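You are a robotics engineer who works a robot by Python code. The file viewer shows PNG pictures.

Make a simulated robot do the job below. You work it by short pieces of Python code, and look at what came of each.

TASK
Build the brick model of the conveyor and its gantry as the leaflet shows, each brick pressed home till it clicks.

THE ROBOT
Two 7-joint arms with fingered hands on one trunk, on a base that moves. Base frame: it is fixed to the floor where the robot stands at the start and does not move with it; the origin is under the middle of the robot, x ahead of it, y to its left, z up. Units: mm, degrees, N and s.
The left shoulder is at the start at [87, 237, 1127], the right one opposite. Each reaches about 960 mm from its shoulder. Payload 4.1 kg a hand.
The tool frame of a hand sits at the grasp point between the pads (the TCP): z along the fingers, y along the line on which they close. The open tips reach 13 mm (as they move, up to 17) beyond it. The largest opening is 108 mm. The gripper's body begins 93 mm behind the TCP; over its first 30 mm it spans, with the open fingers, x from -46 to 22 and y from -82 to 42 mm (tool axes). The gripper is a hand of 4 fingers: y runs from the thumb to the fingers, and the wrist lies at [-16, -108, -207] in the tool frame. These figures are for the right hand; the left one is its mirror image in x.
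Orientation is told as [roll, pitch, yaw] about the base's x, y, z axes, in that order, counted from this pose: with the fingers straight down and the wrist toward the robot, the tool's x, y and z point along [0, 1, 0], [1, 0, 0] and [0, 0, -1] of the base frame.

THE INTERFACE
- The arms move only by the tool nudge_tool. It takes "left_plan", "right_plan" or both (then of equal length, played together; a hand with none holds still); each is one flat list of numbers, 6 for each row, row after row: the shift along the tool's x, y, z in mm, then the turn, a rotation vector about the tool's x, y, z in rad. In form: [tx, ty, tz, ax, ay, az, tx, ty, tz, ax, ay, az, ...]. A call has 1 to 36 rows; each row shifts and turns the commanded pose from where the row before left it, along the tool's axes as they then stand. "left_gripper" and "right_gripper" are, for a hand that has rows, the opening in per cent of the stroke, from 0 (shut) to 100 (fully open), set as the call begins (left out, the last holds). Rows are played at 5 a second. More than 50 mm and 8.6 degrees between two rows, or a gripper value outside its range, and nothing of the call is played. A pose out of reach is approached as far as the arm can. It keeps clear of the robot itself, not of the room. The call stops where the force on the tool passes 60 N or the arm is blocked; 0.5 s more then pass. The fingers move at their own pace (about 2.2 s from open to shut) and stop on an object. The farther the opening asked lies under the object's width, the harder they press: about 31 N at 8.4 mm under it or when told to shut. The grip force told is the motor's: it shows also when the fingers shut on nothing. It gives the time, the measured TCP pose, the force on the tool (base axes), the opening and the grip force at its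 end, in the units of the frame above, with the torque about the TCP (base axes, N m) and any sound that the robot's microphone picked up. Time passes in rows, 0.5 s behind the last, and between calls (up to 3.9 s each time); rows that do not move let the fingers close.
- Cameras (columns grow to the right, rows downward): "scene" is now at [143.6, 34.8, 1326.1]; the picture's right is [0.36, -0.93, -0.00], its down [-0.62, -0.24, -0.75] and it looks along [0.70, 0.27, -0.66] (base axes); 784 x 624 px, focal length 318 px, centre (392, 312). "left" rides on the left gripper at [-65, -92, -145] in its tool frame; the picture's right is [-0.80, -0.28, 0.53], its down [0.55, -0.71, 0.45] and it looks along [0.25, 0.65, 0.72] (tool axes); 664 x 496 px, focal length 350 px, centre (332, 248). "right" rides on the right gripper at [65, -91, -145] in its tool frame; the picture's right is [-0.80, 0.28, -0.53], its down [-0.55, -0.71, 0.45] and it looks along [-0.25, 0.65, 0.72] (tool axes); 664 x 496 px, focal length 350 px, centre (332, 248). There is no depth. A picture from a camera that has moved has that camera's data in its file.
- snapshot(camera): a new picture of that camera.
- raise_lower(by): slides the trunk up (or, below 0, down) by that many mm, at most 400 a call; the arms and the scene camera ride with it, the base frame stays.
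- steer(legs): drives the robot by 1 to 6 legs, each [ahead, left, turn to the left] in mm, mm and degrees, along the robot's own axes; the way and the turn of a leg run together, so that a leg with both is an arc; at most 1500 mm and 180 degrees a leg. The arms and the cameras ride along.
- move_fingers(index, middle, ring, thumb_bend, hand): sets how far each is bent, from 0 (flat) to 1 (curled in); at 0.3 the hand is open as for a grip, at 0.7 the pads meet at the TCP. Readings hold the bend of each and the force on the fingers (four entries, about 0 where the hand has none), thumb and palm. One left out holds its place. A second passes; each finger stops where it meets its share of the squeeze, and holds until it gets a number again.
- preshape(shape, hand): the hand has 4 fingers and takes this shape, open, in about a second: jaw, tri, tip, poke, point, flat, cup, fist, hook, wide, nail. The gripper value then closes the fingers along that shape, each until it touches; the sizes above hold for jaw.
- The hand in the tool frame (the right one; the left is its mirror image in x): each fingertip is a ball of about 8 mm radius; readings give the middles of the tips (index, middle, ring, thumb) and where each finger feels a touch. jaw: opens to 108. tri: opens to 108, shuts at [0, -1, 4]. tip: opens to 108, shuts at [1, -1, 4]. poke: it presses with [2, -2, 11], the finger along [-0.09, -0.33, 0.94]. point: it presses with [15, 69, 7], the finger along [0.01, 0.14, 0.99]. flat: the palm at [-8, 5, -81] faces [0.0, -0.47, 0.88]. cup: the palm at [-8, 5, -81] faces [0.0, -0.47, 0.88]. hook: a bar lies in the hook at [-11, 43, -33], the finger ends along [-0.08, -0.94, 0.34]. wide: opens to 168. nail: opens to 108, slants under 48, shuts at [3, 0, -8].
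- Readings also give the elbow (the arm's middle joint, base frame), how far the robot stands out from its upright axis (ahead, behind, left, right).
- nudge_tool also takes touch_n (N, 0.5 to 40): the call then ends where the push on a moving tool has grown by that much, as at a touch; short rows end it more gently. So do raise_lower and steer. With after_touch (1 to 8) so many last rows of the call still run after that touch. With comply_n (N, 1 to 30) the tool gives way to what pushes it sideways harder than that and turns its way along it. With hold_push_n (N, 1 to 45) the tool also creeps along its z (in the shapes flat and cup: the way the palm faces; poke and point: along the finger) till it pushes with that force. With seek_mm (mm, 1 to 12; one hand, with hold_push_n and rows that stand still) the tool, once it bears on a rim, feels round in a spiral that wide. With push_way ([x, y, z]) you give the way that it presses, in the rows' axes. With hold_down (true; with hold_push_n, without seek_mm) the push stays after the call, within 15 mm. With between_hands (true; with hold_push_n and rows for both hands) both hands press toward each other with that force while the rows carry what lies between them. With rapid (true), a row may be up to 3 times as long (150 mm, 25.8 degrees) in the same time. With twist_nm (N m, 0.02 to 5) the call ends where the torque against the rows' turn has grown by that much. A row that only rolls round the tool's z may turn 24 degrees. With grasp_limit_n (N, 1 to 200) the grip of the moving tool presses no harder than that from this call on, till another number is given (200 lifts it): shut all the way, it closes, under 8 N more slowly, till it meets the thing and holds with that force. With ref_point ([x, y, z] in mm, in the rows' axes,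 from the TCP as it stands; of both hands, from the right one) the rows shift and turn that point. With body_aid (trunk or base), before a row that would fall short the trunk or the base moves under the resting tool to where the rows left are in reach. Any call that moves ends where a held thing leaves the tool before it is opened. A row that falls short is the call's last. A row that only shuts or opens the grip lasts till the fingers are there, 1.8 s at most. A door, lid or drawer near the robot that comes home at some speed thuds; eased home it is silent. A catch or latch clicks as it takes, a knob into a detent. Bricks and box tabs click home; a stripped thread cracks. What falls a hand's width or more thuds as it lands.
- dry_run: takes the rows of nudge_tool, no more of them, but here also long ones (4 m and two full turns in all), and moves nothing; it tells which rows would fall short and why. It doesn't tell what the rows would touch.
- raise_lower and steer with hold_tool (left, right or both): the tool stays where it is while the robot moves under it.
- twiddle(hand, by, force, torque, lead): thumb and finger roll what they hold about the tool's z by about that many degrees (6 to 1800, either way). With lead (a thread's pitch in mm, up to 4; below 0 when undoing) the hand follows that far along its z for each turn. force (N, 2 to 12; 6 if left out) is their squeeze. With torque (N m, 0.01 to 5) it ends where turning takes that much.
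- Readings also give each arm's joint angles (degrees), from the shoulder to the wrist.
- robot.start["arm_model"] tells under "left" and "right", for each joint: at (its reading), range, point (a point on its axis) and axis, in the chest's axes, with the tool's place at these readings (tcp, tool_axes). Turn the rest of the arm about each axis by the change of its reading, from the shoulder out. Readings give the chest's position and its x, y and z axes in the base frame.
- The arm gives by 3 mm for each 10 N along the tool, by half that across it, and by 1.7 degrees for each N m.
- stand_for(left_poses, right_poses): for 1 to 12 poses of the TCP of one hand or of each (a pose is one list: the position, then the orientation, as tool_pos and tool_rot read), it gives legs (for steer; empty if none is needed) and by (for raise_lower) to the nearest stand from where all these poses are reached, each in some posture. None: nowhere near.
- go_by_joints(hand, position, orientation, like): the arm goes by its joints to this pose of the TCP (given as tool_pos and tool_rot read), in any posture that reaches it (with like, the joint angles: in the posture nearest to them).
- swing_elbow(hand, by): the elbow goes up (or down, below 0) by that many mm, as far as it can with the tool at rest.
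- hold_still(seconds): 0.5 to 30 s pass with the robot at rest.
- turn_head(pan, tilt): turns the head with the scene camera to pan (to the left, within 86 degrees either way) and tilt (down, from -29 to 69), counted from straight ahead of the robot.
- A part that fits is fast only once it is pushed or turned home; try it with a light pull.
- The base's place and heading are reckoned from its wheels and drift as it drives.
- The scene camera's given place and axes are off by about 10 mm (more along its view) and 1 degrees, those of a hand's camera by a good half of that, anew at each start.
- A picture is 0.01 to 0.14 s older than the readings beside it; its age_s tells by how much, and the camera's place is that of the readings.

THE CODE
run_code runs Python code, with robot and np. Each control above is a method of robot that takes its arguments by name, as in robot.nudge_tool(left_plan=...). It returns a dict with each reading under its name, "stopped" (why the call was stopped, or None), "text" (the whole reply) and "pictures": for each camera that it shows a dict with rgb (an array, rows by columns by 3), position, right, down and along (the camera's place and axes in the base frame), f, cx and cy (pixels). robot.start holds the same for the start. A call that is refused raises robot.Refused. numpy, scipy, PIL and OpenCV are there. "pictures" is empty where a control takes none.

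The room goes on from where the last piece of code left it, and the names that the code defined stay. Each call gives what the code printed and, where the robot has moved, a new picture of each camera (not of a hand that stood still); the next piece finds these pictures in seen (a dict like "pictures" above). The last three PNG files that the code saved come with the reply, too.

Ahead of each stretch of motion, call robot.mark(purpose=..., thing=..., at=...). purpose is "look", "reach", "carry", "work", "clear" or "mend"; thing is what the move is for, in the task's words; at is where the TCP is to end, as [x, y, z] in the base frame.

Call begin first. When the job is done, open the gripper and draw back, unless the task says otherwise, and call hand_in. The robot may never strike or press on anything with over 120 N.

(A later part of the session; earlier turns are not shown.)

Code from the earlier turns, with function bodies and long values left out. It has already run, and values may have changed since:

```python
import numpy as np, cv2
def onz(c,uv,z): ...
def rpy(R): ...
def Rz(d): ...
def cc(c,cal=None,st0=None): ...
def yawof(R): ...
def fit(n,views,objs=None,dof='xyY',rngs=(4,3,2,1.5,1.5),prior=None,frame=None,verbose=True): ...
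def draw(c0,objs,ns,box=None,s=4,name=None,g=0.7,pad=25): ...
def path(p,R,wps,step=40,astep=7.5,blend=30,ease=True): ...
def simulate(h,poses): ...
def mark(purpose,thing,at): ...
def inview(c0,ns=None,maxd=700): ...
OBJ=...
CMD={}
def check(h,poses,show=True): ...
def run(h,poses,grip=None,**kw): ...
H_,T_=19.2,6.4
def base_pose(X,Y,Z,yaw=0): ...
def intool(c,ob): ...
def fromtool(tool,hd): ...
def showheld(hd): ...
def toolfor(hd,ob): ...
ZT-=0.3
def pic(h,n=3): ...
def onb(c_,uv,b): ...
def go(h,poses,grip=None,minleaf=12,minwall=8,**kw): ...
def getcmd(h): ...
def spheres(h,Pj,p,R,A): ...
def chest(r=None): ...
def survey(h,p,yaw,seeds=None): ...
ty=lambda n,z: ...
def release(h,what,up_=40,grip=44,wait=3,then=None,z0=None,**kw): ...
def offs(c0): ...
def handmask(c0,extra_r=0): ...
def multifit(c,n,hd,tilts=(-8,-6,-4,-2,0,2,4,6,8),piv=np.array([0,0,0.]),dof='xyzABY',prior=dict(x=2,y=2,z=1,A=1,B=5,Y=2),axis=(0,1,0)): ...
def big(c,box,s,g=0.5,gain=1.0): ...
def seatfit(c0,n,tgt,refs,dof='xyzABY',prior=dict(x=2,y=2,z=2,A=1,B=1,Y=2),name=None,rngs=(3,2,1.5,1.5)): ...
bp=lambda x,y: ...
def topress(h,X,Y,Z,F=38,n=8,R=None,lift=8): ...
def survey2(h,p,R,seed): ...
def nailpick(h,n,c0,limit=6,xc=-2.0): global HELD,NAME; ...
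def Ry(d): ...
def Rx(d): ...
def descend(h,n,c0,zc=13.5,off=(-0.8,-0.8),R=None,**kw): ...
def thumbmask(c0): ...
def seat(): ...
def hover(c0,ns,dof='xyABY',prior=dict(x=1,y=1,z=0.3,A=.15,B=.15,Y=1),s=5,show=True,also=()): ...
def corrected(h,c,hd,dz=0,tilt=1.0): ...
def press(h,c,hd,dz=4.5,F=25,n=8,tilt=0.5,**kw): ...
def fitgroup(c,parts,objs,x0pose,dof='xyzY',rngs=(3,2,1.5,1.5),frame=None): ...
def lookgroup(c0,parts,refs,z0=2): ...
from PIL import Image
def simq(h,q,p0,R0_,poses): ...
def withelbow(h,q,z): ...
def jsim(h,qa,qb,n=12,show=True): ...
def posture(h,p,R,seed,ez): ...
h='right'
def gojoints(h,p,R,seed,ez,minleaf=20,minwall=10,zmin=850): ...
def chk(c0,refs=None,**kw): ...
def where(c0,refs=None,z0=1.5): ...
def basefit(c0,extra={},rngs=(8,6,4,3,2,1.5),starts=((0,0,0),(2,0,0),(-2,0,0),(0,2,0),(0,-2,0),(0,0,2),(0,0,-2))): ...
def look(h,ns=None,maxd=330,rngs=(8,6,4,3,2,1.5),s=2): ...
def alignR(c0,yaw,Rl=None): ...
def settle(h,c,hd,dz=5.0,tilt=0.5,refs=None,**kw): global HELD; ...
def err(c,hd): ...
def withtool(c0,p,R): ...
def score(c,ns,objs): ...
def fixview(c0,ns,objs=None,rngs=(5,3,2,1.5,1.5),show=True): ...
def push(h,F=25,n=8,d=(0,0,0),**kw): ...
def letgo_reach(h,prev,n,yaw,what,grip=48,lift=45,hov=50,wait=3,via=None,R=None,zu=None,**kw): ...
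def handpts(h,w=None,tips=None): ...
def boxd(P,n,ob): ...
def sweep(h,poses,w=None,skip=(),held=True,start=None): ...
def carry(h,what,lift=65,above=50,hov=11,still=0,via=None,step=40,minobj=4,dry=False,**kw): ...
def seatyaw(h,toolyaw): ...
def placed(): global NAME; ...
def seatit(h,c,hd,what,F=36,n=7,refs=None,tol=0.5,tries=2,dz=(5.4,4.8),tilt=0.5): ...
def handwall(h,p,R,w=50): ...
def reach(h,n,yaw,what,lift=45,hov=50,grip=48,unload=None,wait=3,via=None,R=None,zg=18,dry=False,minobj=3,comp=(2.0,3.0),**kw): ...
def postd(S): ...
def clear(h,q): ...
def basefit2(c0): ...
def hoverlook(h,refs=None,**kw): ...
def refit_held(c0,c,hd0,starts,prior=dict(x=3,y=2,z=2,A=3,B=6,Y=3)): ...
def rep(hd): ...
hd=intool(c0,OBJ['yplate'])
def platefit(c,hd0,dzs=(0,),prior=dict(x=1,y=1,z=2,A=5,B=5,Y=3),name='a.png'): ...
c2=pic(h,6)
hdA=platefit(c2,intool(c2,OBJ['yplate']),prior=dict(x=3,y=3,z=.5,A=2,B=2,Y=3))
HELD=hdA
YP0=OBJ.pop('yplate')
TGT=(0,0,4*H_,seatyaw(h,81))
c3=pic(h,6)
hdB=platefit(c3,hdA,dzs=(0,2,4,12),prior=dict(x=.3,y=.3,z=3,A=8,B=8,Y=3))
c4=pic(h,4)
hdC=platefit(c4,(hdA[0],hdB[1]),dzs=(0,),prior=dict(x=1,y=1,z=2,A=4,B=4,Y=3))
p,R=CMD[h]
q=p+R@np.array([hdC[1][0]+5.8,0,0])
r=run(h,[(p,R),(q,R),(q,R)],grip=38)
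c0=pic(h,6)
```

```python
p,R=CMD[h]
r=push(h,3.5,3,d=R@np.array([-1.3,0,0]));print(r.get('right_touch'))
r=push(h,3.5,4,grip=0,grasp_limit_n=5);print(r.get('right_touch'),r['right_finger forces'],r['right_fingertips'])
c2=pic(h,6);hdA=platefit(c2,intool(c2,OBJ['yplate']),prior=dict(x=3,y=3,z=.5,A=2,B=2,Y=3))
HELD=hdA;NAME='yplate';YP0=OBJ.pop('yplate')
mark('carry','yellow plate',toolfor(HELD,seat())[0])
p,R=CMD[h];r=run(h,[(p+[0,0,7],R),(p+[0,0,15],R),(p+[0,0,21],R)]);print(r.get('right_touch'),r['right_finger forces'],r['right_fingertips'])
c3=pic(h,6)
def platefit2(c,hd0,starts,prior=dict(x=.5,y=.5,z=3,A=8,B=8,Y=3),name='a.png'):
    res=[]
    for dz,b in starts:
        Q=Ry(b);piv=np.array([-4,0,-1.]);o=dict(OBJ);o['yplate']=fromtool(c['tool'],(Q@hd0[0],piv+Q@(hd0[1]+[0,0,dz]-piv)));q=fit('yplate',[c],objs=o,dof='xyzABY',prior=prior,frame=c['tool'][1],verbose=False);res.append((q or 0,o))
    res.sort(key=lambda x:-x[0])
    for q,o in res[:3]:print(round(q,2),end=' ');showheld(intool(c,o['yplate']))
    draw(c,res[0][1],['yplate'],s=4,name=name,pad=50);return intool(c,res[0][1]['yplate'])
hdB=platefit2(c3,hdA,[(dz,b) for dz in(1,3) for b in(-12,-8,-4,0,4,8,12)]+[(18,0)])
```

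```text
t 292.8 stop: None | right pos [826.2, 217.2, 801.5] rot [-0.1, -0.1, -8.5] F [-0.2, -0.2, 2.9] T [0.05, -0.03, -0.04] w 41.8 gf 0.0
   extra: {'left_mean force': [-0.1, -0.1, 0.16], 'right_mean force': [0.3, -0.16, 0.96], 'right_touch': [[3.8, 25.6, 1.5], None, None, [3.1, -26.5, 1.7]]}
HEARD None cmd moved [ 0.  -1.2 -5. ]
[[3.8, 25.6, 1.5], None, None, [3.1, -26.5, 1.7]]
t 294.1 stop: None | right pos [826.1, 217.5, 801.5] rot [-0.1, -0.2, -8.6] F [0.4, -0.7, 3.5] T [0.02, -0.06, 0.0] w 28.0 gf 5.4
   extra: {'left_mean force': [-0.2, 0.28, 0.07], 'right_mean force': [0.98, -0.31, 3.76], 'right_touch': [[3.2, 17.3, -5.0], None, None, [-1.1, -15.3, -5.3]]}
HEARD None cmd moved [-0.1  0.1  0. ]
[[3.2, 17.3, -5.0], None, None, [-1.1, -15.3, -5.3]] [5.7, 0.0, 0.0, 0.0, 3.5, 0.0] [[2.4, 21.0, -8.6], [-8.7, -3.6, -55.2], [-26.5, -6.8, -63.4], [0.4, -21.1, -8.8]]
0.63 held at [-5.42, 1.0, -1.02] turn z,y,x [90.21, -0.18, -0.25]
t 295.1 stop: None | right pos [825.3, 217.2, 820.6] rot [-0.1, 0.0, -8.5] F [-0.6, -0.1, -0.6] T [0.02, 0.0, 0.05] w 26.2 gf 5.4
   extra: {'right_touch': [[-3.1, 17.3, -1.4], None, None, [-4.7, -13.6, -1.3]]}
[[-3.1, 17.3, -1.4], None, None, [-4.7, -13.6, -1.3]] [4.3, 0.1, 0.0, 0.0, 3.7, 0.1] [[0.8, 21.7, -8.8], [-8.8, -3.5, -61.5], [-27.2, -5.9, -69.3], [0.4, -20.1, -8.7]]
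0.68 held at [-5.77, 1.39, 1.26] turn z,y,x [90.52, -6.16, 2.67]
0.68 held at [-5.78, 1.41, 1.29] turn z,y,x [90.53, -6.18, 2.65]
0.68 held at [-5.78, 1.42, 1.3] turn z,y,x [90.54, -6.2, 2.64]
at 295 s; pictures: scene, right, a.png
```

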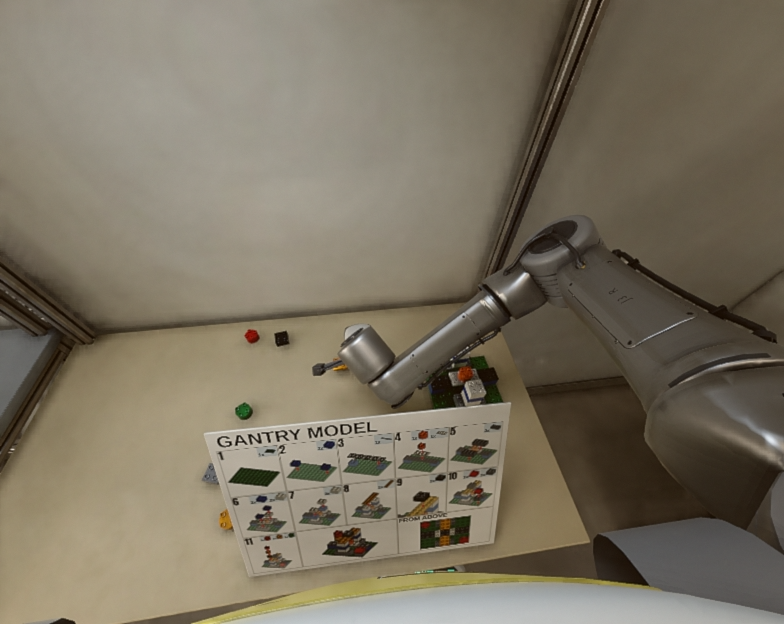

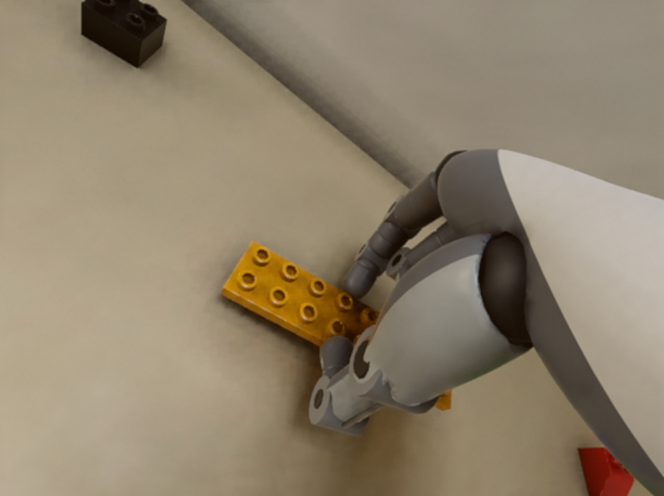

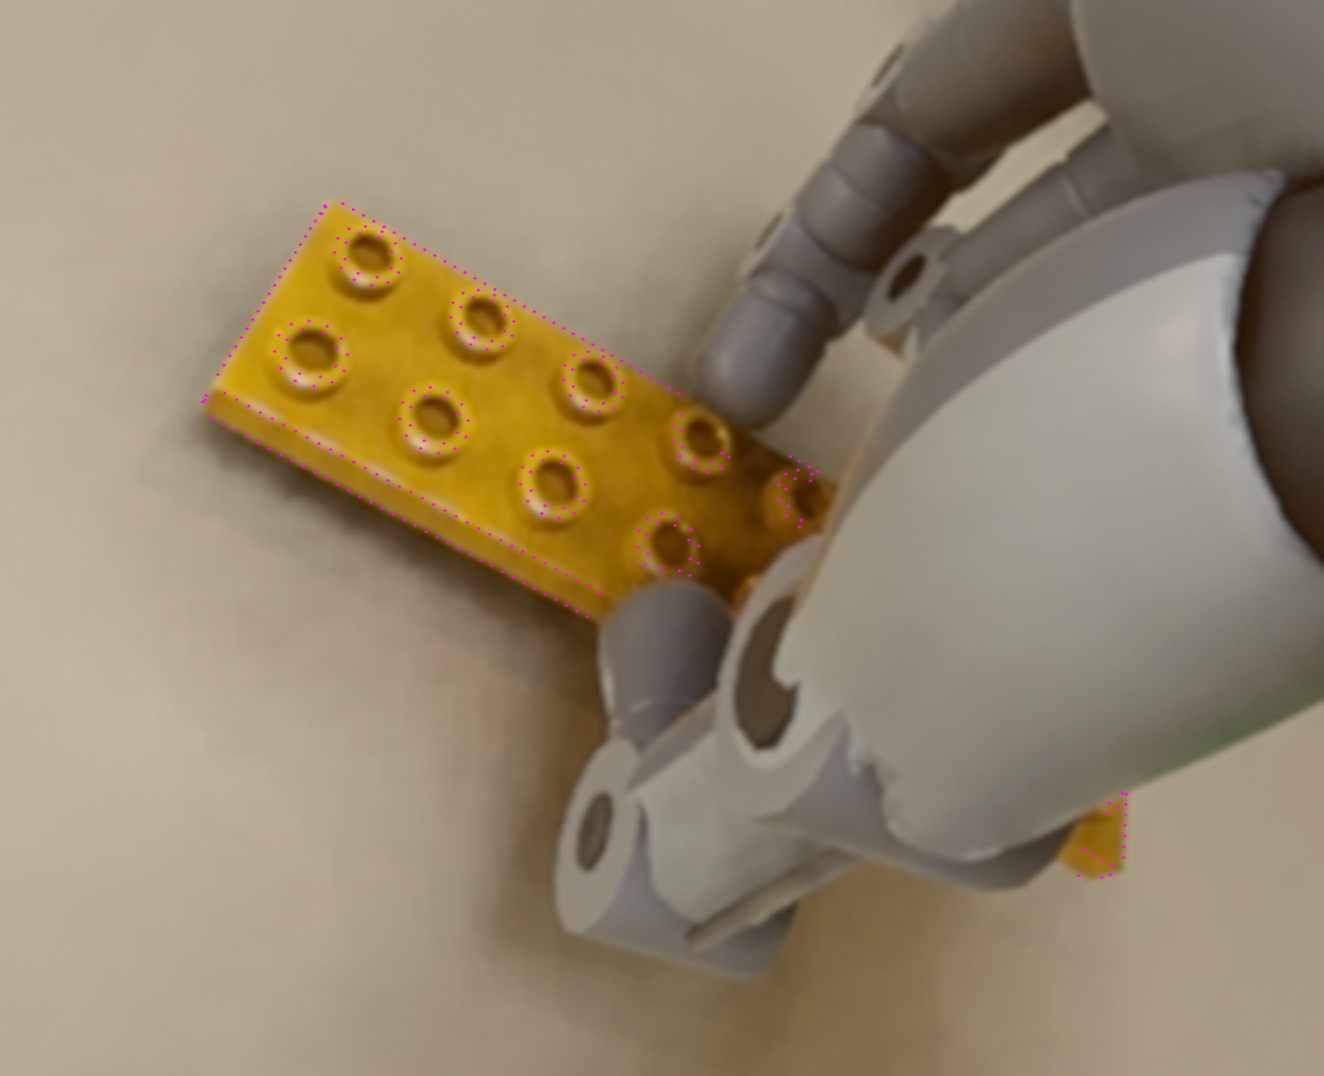

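```python
HELD=hdB;pp,Rp=toolfor(HELD,seat());print(pp,rpy(Rp))
p,R=CMD[h];mid=base_pose(14,150,0)[1];mid[2]=ZT+19
pm_,Rm2=toolfor(HELD,(seat()[0],mid))
poses=path(p,R,[(pm_,Rm2)],step=35,astep=8.2);d=sweep(h,poses);check(h,poses)
poses2=path(pm_,Rm2,[(np.r_[pm_[:2],pp[2]+16],Rp),(pp+[0,0,16],Rp),(pp+[0,0,9],Rp)],step=32,blend=30);sweep(h,poses2,start=(pm_,Rm2))
o=simulate(h,poses+poses2);print([round(x[1]) for x in o],o[-1][6].round())
```

```text
[697.5  -5.8 886.7] [ 6.2 -2.7 81.2]
   sweep: 87 base | 78 base | 72 base | 66 base | 63 base | 60 base | 58 base | 52 kplate | 43 kplate | 35 kplate | 28 kplate | 24 kplate
rows 12 ik True leaf 53 (row 2, part 12) wall 134 end elbow [ 621. -188. 1250.] q [  71.   47. -120.   96.  -20.   16.   81.] | short: None
   sweep: 26 kplate | 36 kplate | 55 kplate | 66 kplate | 54 whiteD | 37 whiteA | 13 whiteA | 12 whiteA | 5 whiteA
[55, 54, 53, 61, 70, 81, 70, 68, 74, 86, 101, 109, 105, 92, 85, 83, 86, 96, 112, 132, 138] [  74.   69. -122.  103.  -22.   29.   73.]
at 295 s; pictures: scene
```

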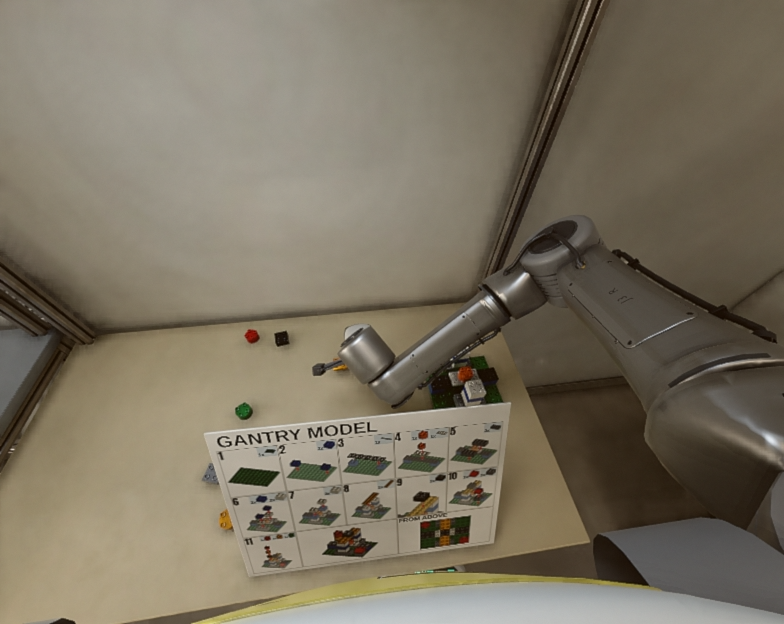

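```python
mid=base_pose(14,158,0)[1];mid[2]=ZT+19
pm_,Rm2=toolfor(HELD,(seat()[0],mid))
r=go(h,path(p,R,[(pm_,Rm2)],step=35,astep=8.2),minleaf=30);print(r.get('right_touch'),r['right_finger forces'],r['right_fingertips'])
c4=pic(h,6)
hdC=platefit2(c4,hdB,[(dz,b) for dz in(0,2) for b in(-8,-4,0,4,8)]+[(18,0)])
```

```text
rows 12 ik True leaf 53 (row 2, part 12) wall 134 end elbow [ 625. -183. 1250.] q [  71.   46. -120.   96.  -19.   15.   81.] | short: None
t 296.9 stop: stopped in row 8 (right hand): the held thing left the tool; the commanded pose is now the measured one | right pos [780.4, 183.6, 823.2] rot [3.4, -0.2, 36.0] F [-0.2, -0.4, 0.5] T [-0.02, -0.03, -0.01] w 9.9 gf 0.1
   extra: {'stopped in row 8 (right hand)': 'the held thing left the tool; the commanded pose is now the measured one'}
   real clear [ 75.  10. 169.] elbow [638.4, -160.7, 1237.9] q [71.3, 41.6, -120.6, 108.9, -4.2, -31.9, 101.5]
None [0.0, 0.0, 0.0, 0.1, 0.0, 0.1] [[1.6, 14.3, -7.3], [-8.9, -4.0, -50.8], [-27.2, -8.0, -60.3], [1.2, -13.9, -9.2]]
0.49 held at [-4.25, -0.3, 4.36] turn z,y,x [91.83, -2.5, 8.87]
0.47 held at [-4.37, 1.07, 6.51] turn z,y,x [91.79, -2.52, 7.91]
0.47 held at [-4.45, -0.36, 5.49] turn z,y,x [92.43, -4.23, 0.61]
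at 297 s; pictures: scene, right, a.png
```

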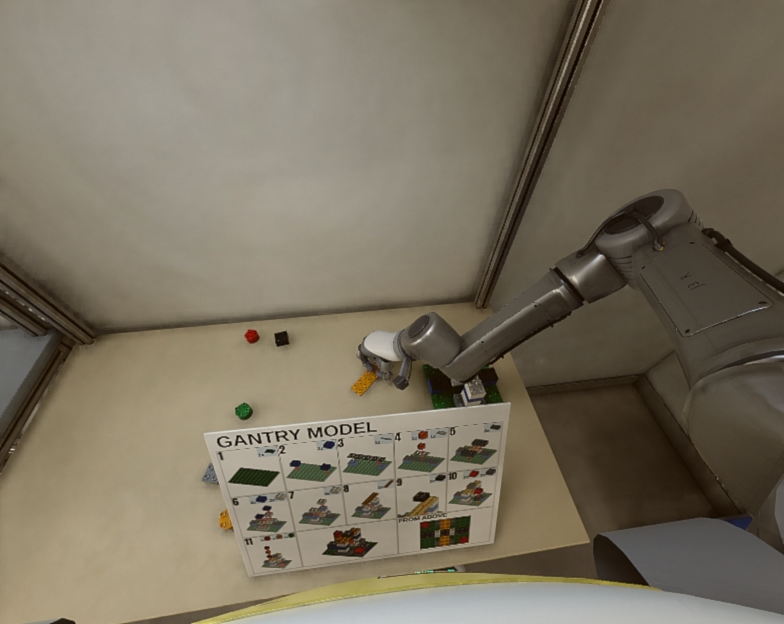

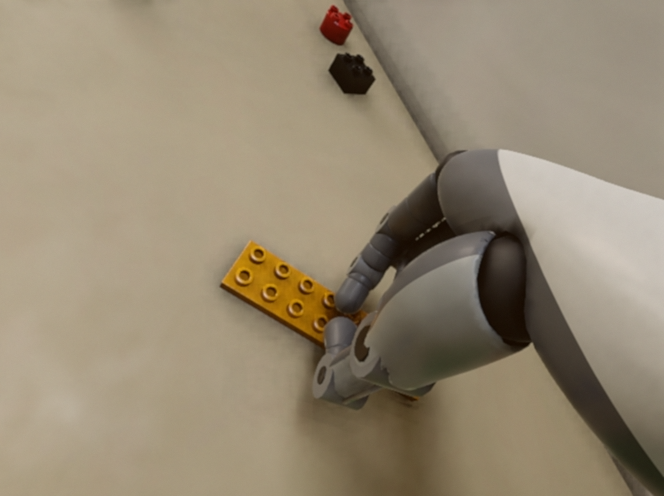

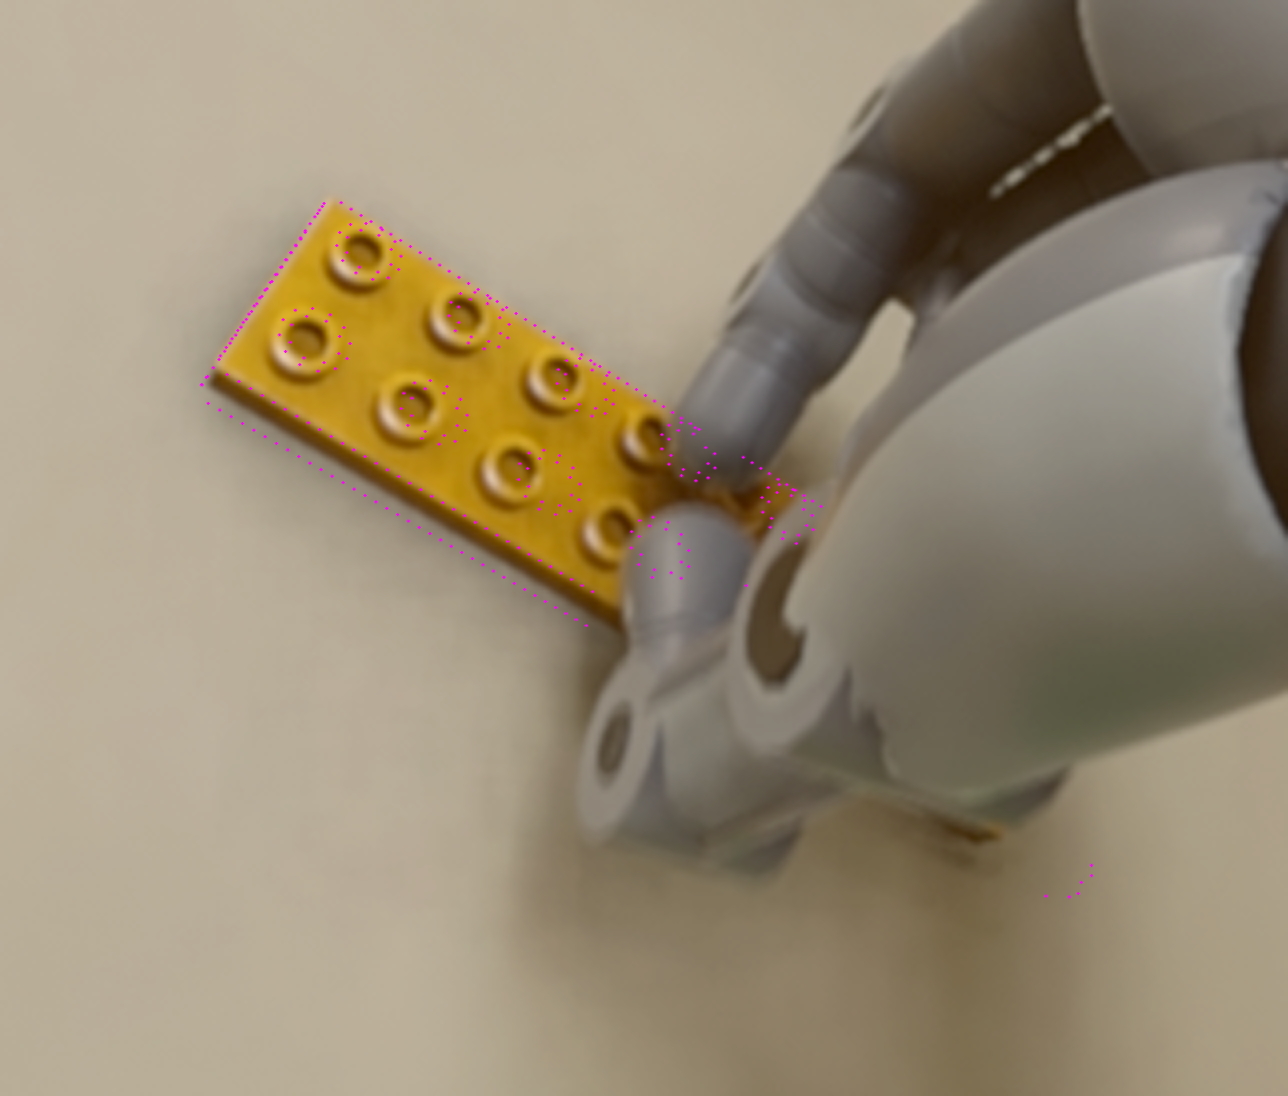

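```python
NAME=None;CMD[h]=getcmd(h);c0=pic(h,6);best=(-1,)
for dx in (-8,0,8):
  for dy in (-4,2):
    for yw in (33,36):
        o=dict(OBJ);o['yplate']=(Rz(yw),np.r_[(c0['tool'][0]+c0['tool'][1]@np.array([dx,dy,21]))[:2],ZT]);q=fit('yplate',[c0],objs=o,rngs=(6,4,3,2,1.5),verbose=False)
        if q>best[0]:best=(q,o['yplate'])
OBJ['yplate']=best[1];fit('yplate',[c0]);showheld(intool(c0,OBJ['yplate']))
draw(c0,OBJ,['yplate'],s=4,name='a.png',pad=60)
Rb,tb=OBJ['base'];print('model coords',Rb.T@(OBJ['yplate'][1]-tb),yawof(OBJ['yplate'][0])-yawof(Rb),'slope',Rb.T@(OBJ['slope'][1]-tb),yawof(OBJ['slope'][0])-yawof(Rb))
cs=pic('scene',4);print(inview(cs,maxd=2000));draw(cs,OBJ,['base','whiteA','whiteD','slope','kplate'],box=(400,320,520,420),s=8,name='b.png')
```

```text
yplate moved {'x': 0.01, 'y': -0.27, 'Y': -0.3} at [784.83, 178.69, 801.77] yaw 33.5 inl 0.28 n 197
held at [-8.5, 0.94, 20.54] turn z,y,x [92.53, -3.48, 0.24]
model coords [ 51.7 194.4   0. ] 42.50541068238017 slope [106.4  -9.3   0. ] 10.23602306387313
['base', 'black', 'green', 'grey22', 'red', 'slope', 'yellow', 'blue3', 'blue4', 'kplate', 'orange', 'wplate', 'greyB', 'greyA', 'whiteC', 'whiteB', 'blue1', 'blue2', 'whiteA', 'whiteD', 'yplate']
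at 297 s; pictures: scene, a.png, b.png
```

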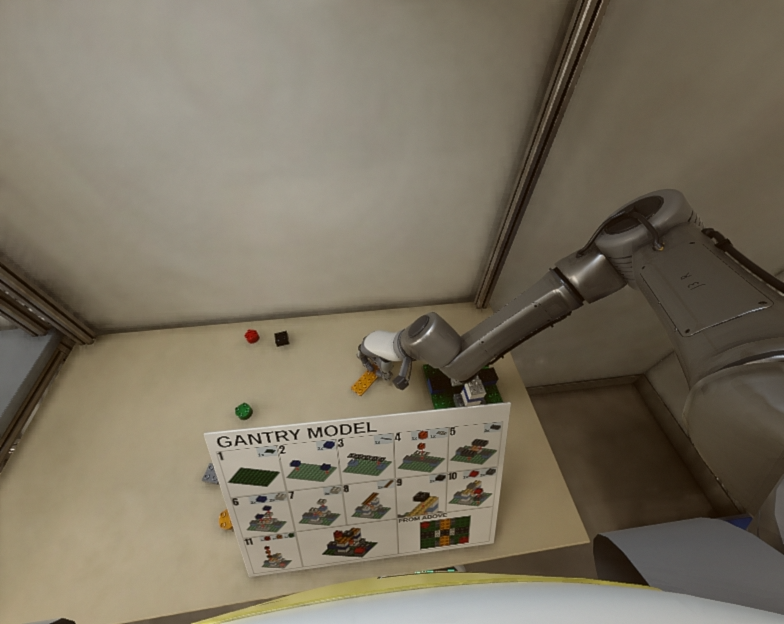

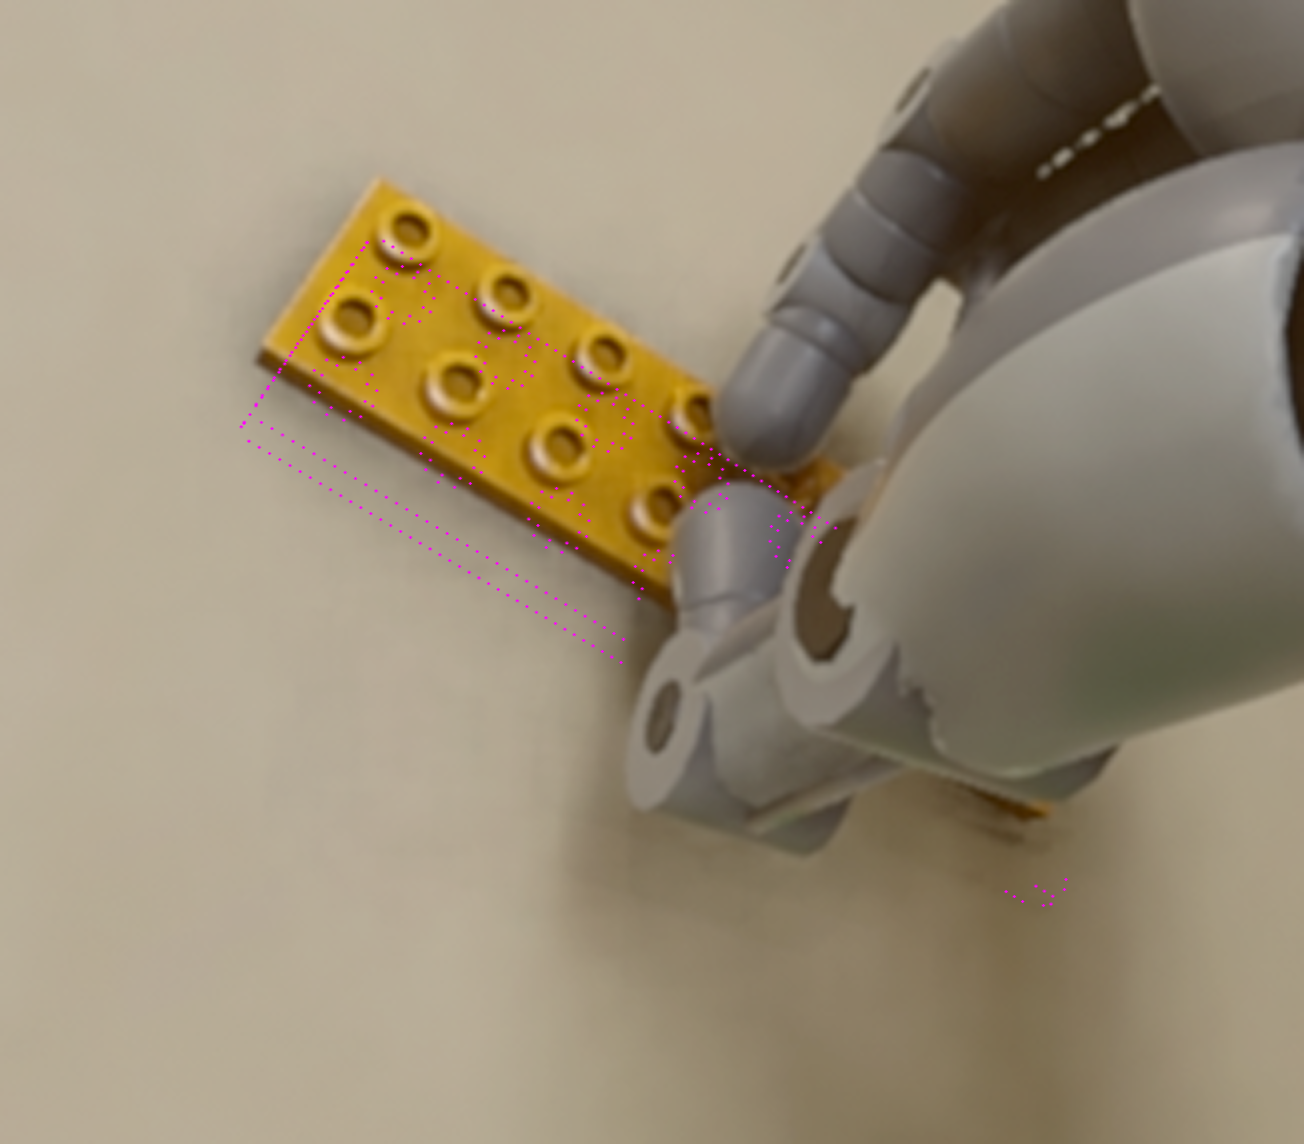

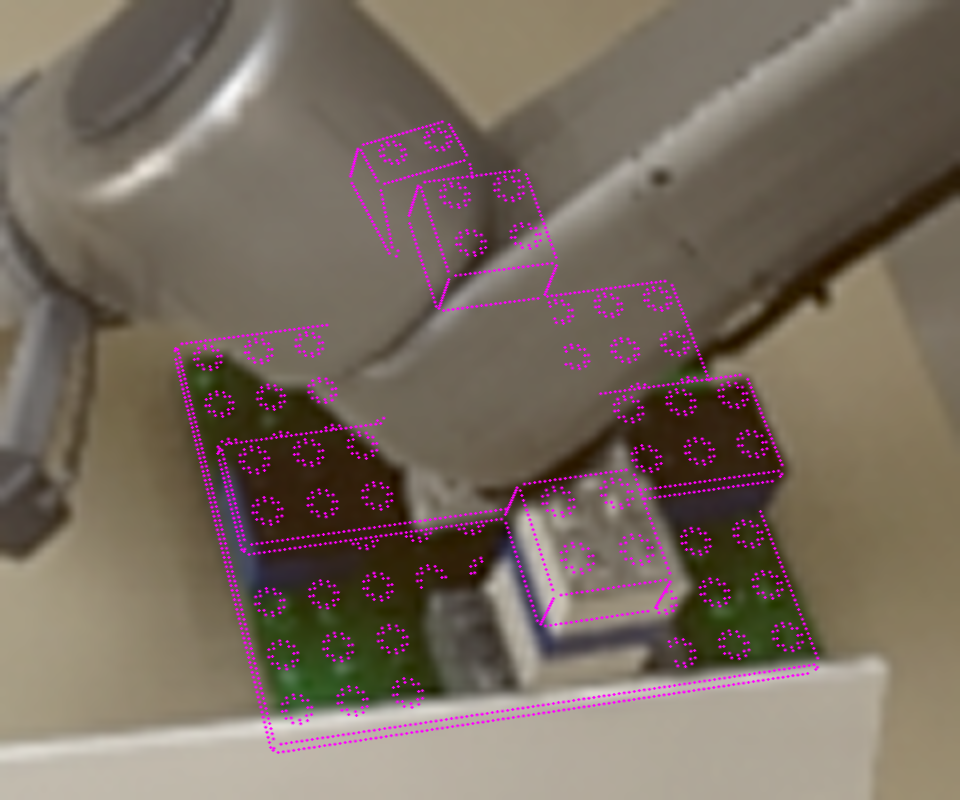

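```python
cc_=cc(c0);A_=onz(cc_,(250.5,240.5),ZT+T_);B_=onz(cc_,(222,284),ZT+T_);print(A_,B_,np.linalg.norm(A_-B_))
yw=np.degrees(np.arctan2(*(A_-B_)[[1,0]]));cen=(A_+B_)/2-Rz(yw)@np.array([0,63.75,0]);cen[2]=ZT
OBJ['yplate']=(Rz(yw),cen);fit('yplate',[c0],rngs=(6,4,3,2,1.5));showheld(intool(c0,OBJ['yplate']))
draw(c0,OBJ,['yplate'],s=4,name='a.png',pad=60)
Rb,tb=OBJ['base'];print('model coords',Rb.T@(OBJ['yplate'][1]-tb),yawof(OBJ['yplate'][0])-yawof(Rb))
```

```text
[767.7 248.3 808.2] [741.8 230.1 808.2] 31.676247941340154
yplate moved {'x': -0.74, 'y': 0.19, 'Y': -1.04} at [790.66, 187.21, 801.77] yaw 34.1 inl 0.68 n 313
held at [-5.04, 10.66, 20.79] turn z,y,x [91.9, -3.48, 0.24]
model coords [ 56.1 203.7   0. ] 43.130320825648106
at 297 s; pictures: a.png
```

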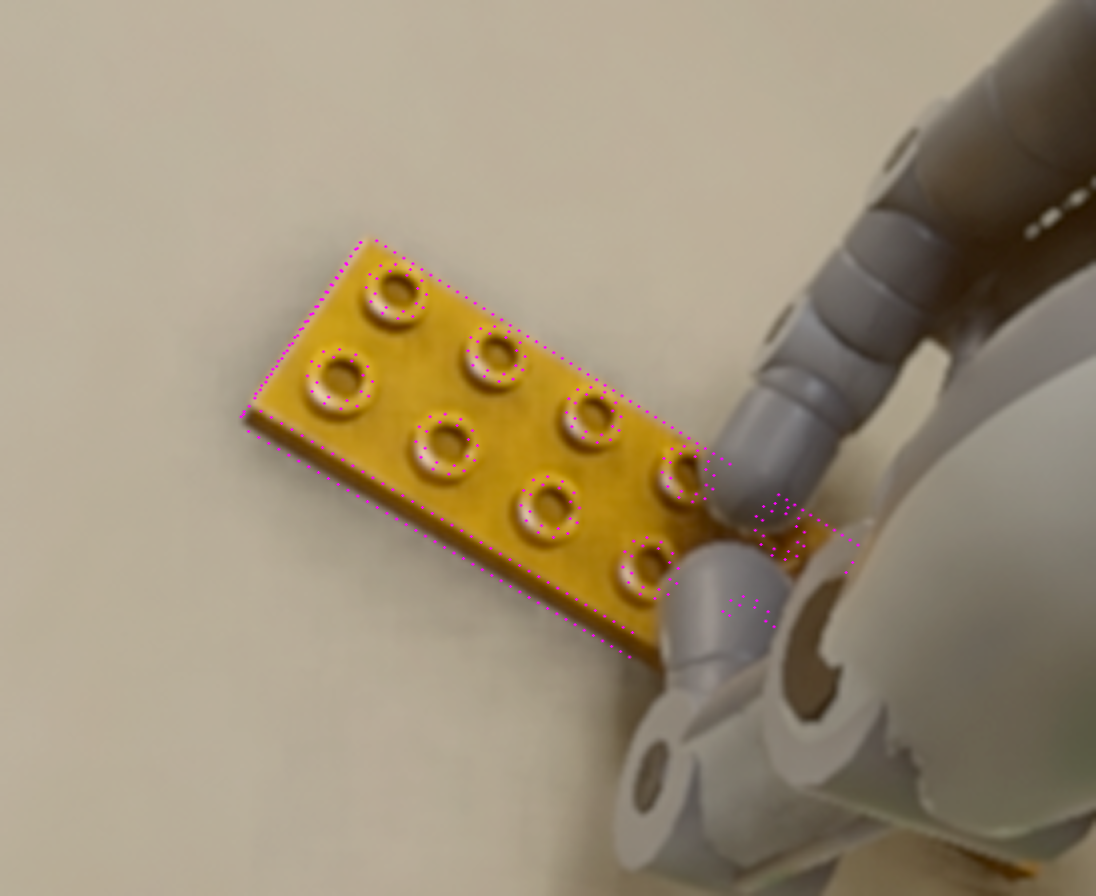

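```python
p,R=CMD[h];Ryp,t=OBJ['yplate'];Rg=alignR(c0,yawof(Ryp))
mark('mend','yellow plate',t)
q=t-Rg@np.array([-5.0,-0.2,0])+[0,0,2.8]+offs(c0)
r=go(h,[(p+[0,0,1],R)]+path(p,R,[(np.r_[q[:2],p[2]],Rg),(q,Rg)],step=10,blend=5),grip=40);print(r['right_fingertips'])
r=push(h,3.5,3);print(r.get('right_touch'))
r=push(h,3.5,4,grip=0,grasp_limit_n=5);print(r.get('right_touch'),r['right_finger forces'],r['right_fingertips'])
c2=pic(h,6);hdA=platefit(c2,intool(c2,OBJ['yplate']),prior=dict(x=3,y=3,z=.5,A=2,B=2,Y=3))
```

```text
rows 5 ik True leaf 71 (row 4, part 12) wall 165 end elbow [ 650. -140. 1222.] q [  70.   37. -121.  106.   -3.  -37.  102.] | short: None
t 298.7 stop: None | right pos [789.2, 190.6, 804.6] rot [-0.1, 0.0, 34.2] F [-0.4, -0.2, 0.5] T [-0.03, 0.02, 0.02] w 42.5 gf 0.1
   real clear [ 72.  12. 166.] elbow [650.3, -140.9, 1222.6] q [70.8, 37.4, -121.7, 106.2, -3.6, -37.0, 102.3]
[[0.3, 29.5, -8.0], [-8.9, -4.0, -50.8], [-27.2, -8.0, -60.3], [-0.4, -29.7, -8.9]]
t 299.6 stop: None | right pos [788.2, 191.0, 800.8] rot [-0.1, 0.0, 34.1] F [0.2, -0.2, 1.4] T [0.04, -0.03, -0.01] w 42.6 gf 0.1
   extra: {'left_mean force': [0.19, 0.2, 0.01], 'right_mean force': [0.42, 0.12, 0.08], 'right_touch': [[4.5, 26.9, 1.5], None, None, None]}
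HEARD None cmd moved [ 0.4  0.2 -4.1]
[[4.5, 26.9, 1.5], None, None, None]
t 301.7 stop: None | right pos [788.0, 191.2, 801.1] rot [-0.1, -0.1, 34.1] F [0.2, -0.5, 2.8] T [-0.01, -0.02, -0.01] w 26.9 gf 4.6
   extra: {'left_mean force': [0.05, 0.17, -0.21], 'right_mean force': [0.41, -0.19, 3.08], 'right_touch': [[2.5, 16.4, -4.7], None, None, [-0.5, -15.2, -4.1]]}
HEARD None cmd moved [0.  0.1 0. ]
[[2.5, 16.4, -4.7], None, None, [-0.5, -15.2, -4.1]] [4.9, 0.0, 0.0, 0.0, 4.5, 0.0] [[1.4, 20.1, -8.1], [-8.5, -3.1, -61.7], [-26.5, -5.9, -68.0], [-0.1, -21.4, -8.7]]
0.51 held at [-5.72, -0.29, -1.39] turn z,y,x [90.59, -0.7, -10.36]
at 302 s; pictures: scene, right, a.png
```

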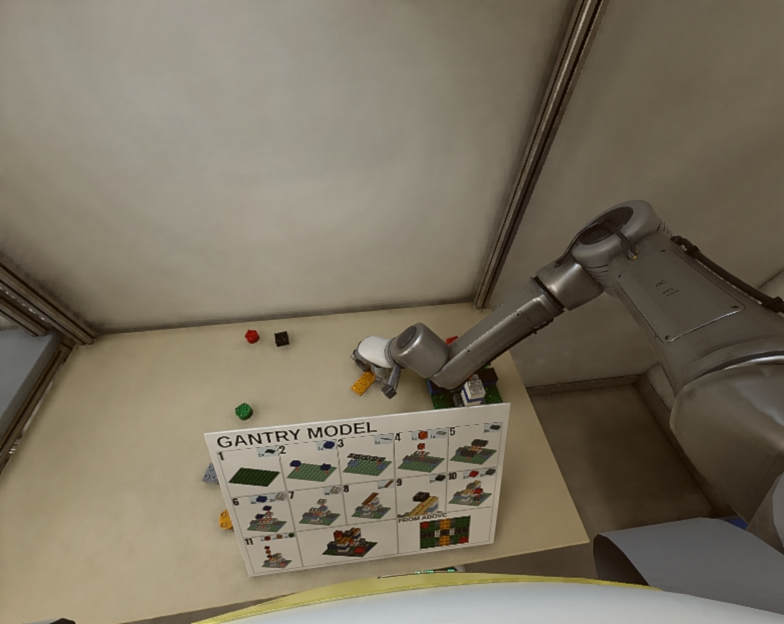

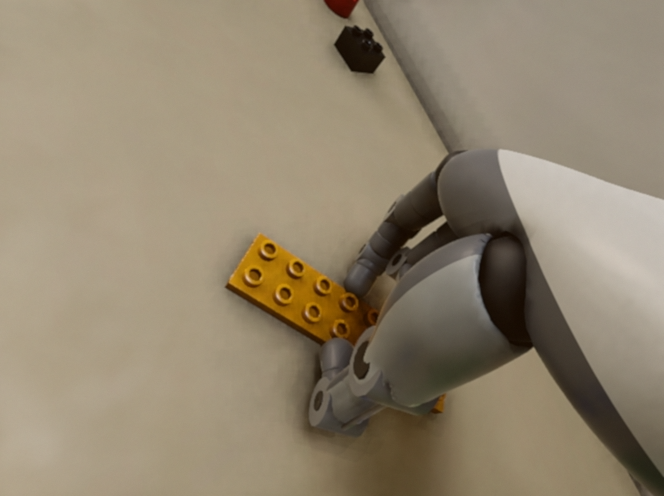

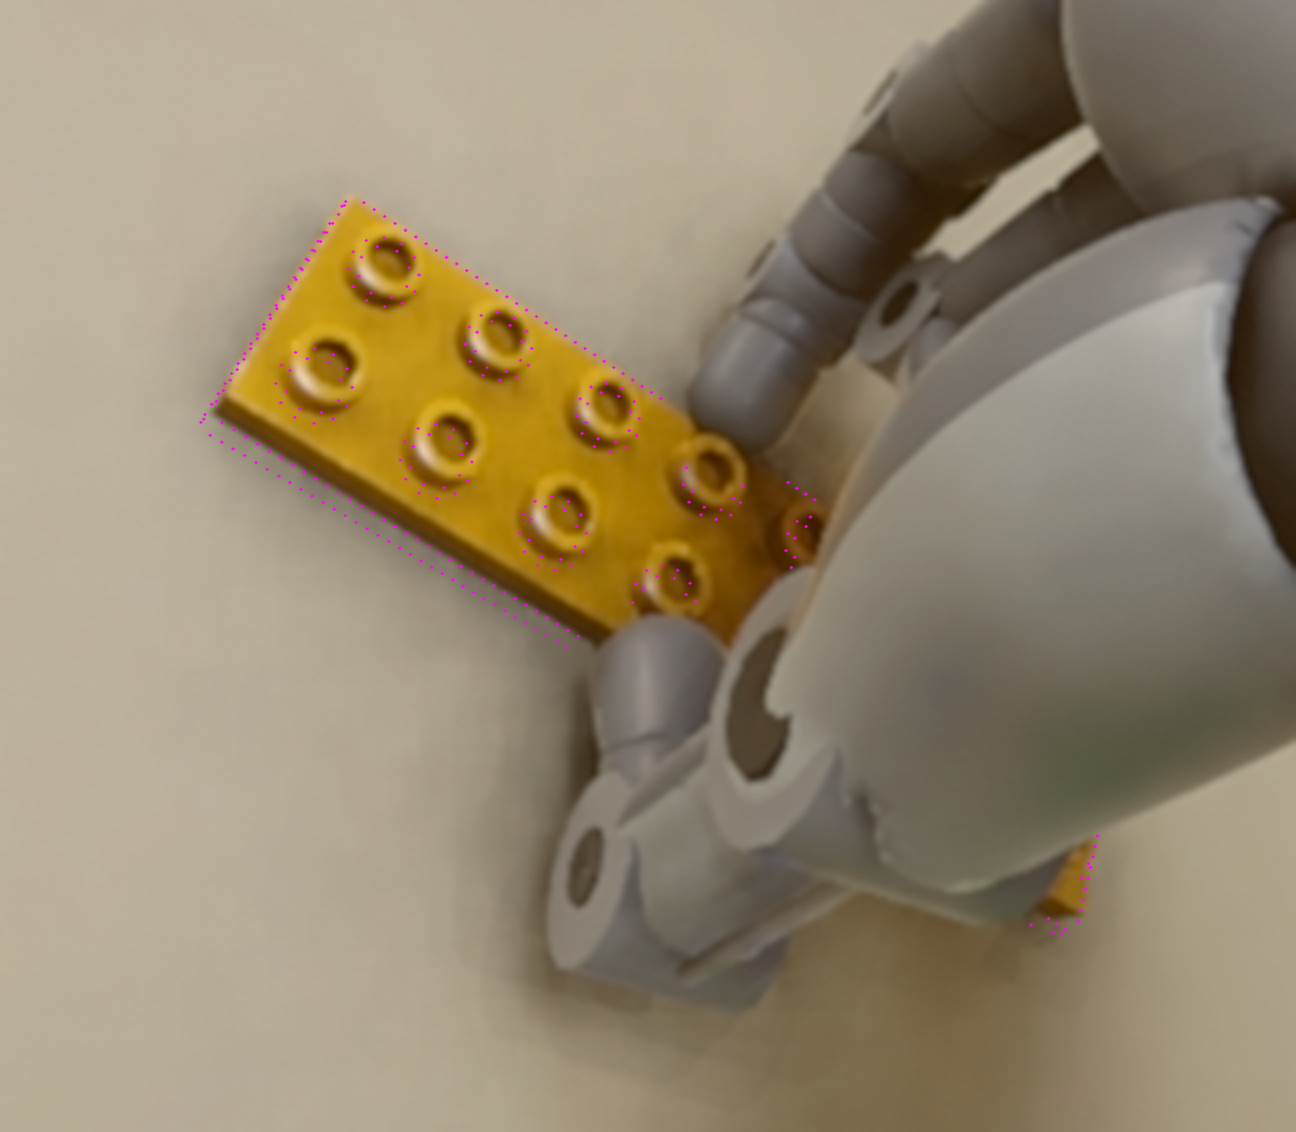

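```python
hdA=platefit(c2,(intool(c2,OBJ['yplate'])[0],np.array([-5.3,1.2,-0.8])),prior=dict(x=3,y=3,z=.3,A=.3,B=.3,Y=3))
HELD=hdA;NAME='yplate';YP0=OBJ.pop('yplate')
p,R=CMD[h];Rb,tb=OBJ['base'];cen=tb+Rb@np.array([128,108,0.])
Rn=Rz(yawof(Rb)+90-yawof(YP0[0]))@R;q=cen-Rn@HELD[1];q[2]=p[2]
mark('carry','yellow plate',q)
poses=path(p,R,[(q,Rn)],step=22,astep=8);check(h,poses);sweep(h,poses)
r=run(h,poses,hold_push_n=2);CMD[h]=getcmd(h);print(r.get('right_touch'),r['right_finger forces'],CMD[h][0]-q)
c3=pic(h,6);hdB=platefit(c3,hdA,prior=dict(x=3,y=3,z=1,A=.5,B=.5,Y=3));HELD=hdB
basefit2(c3);o=dict(OBJ);o[NAME]=fromtool(c3['tool'],HELD);Rb,tb=OBJ['base'];print(Rb.T@(o[NAME][1]-tb),yawof(o[NAME][0])-yawof(Rb),tb)
draw(c3,o,['yplate','base','greyB','kplate'],box=(0,150,500,496),s=3,name='a.png')
```

```text
0.71 held at [-5.71, 0.87, -0.54] turn z,y,x [90.41, 0.1, -0.09]
rows 7 ik True leaf 85 (row 0, part 19) wall 63 end elbow [ 630. -170. 1229.] q [  69.   43. -116.   75.  -17.   27.   73.] | short: None
   sweep: 68 kplate | 58 kplate | 46 base | 34 base | 31 base | 25 base | 13 base
t 303.6 stop: None | right pos [842.2, 80.6, 802.3] rot [-0.1, 0.1, 81.0] F [-0.3, 0.3, 2.5] T [0.04, 0.0, -0.03] w 26.1 gf 5.2
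   extra: {'right_touch': [[-0.6, 17.5, -3.5], None, None, [-1.9, -14.8, -1.8]]}
[[-0.6, 17.5, -3.5], None, None, [-1.9, -14.8, -1.8]] [5.1, 0.1, 0.1, 0.1, 4.0, 0.0] [-0.1 -0.1  1. ]
0.7 held at [-5.28, 1.25, 0.74] turn z,y,x [90.26, 0.11, -0.2]
basefit inl 0.38 [-1.67, 1.95, 0.37]
[129.2 105.8   0.3] 89.4475062992164 [701.6  -3.2 801.8]
at 304 s; pictures: scene, right, a.png
```

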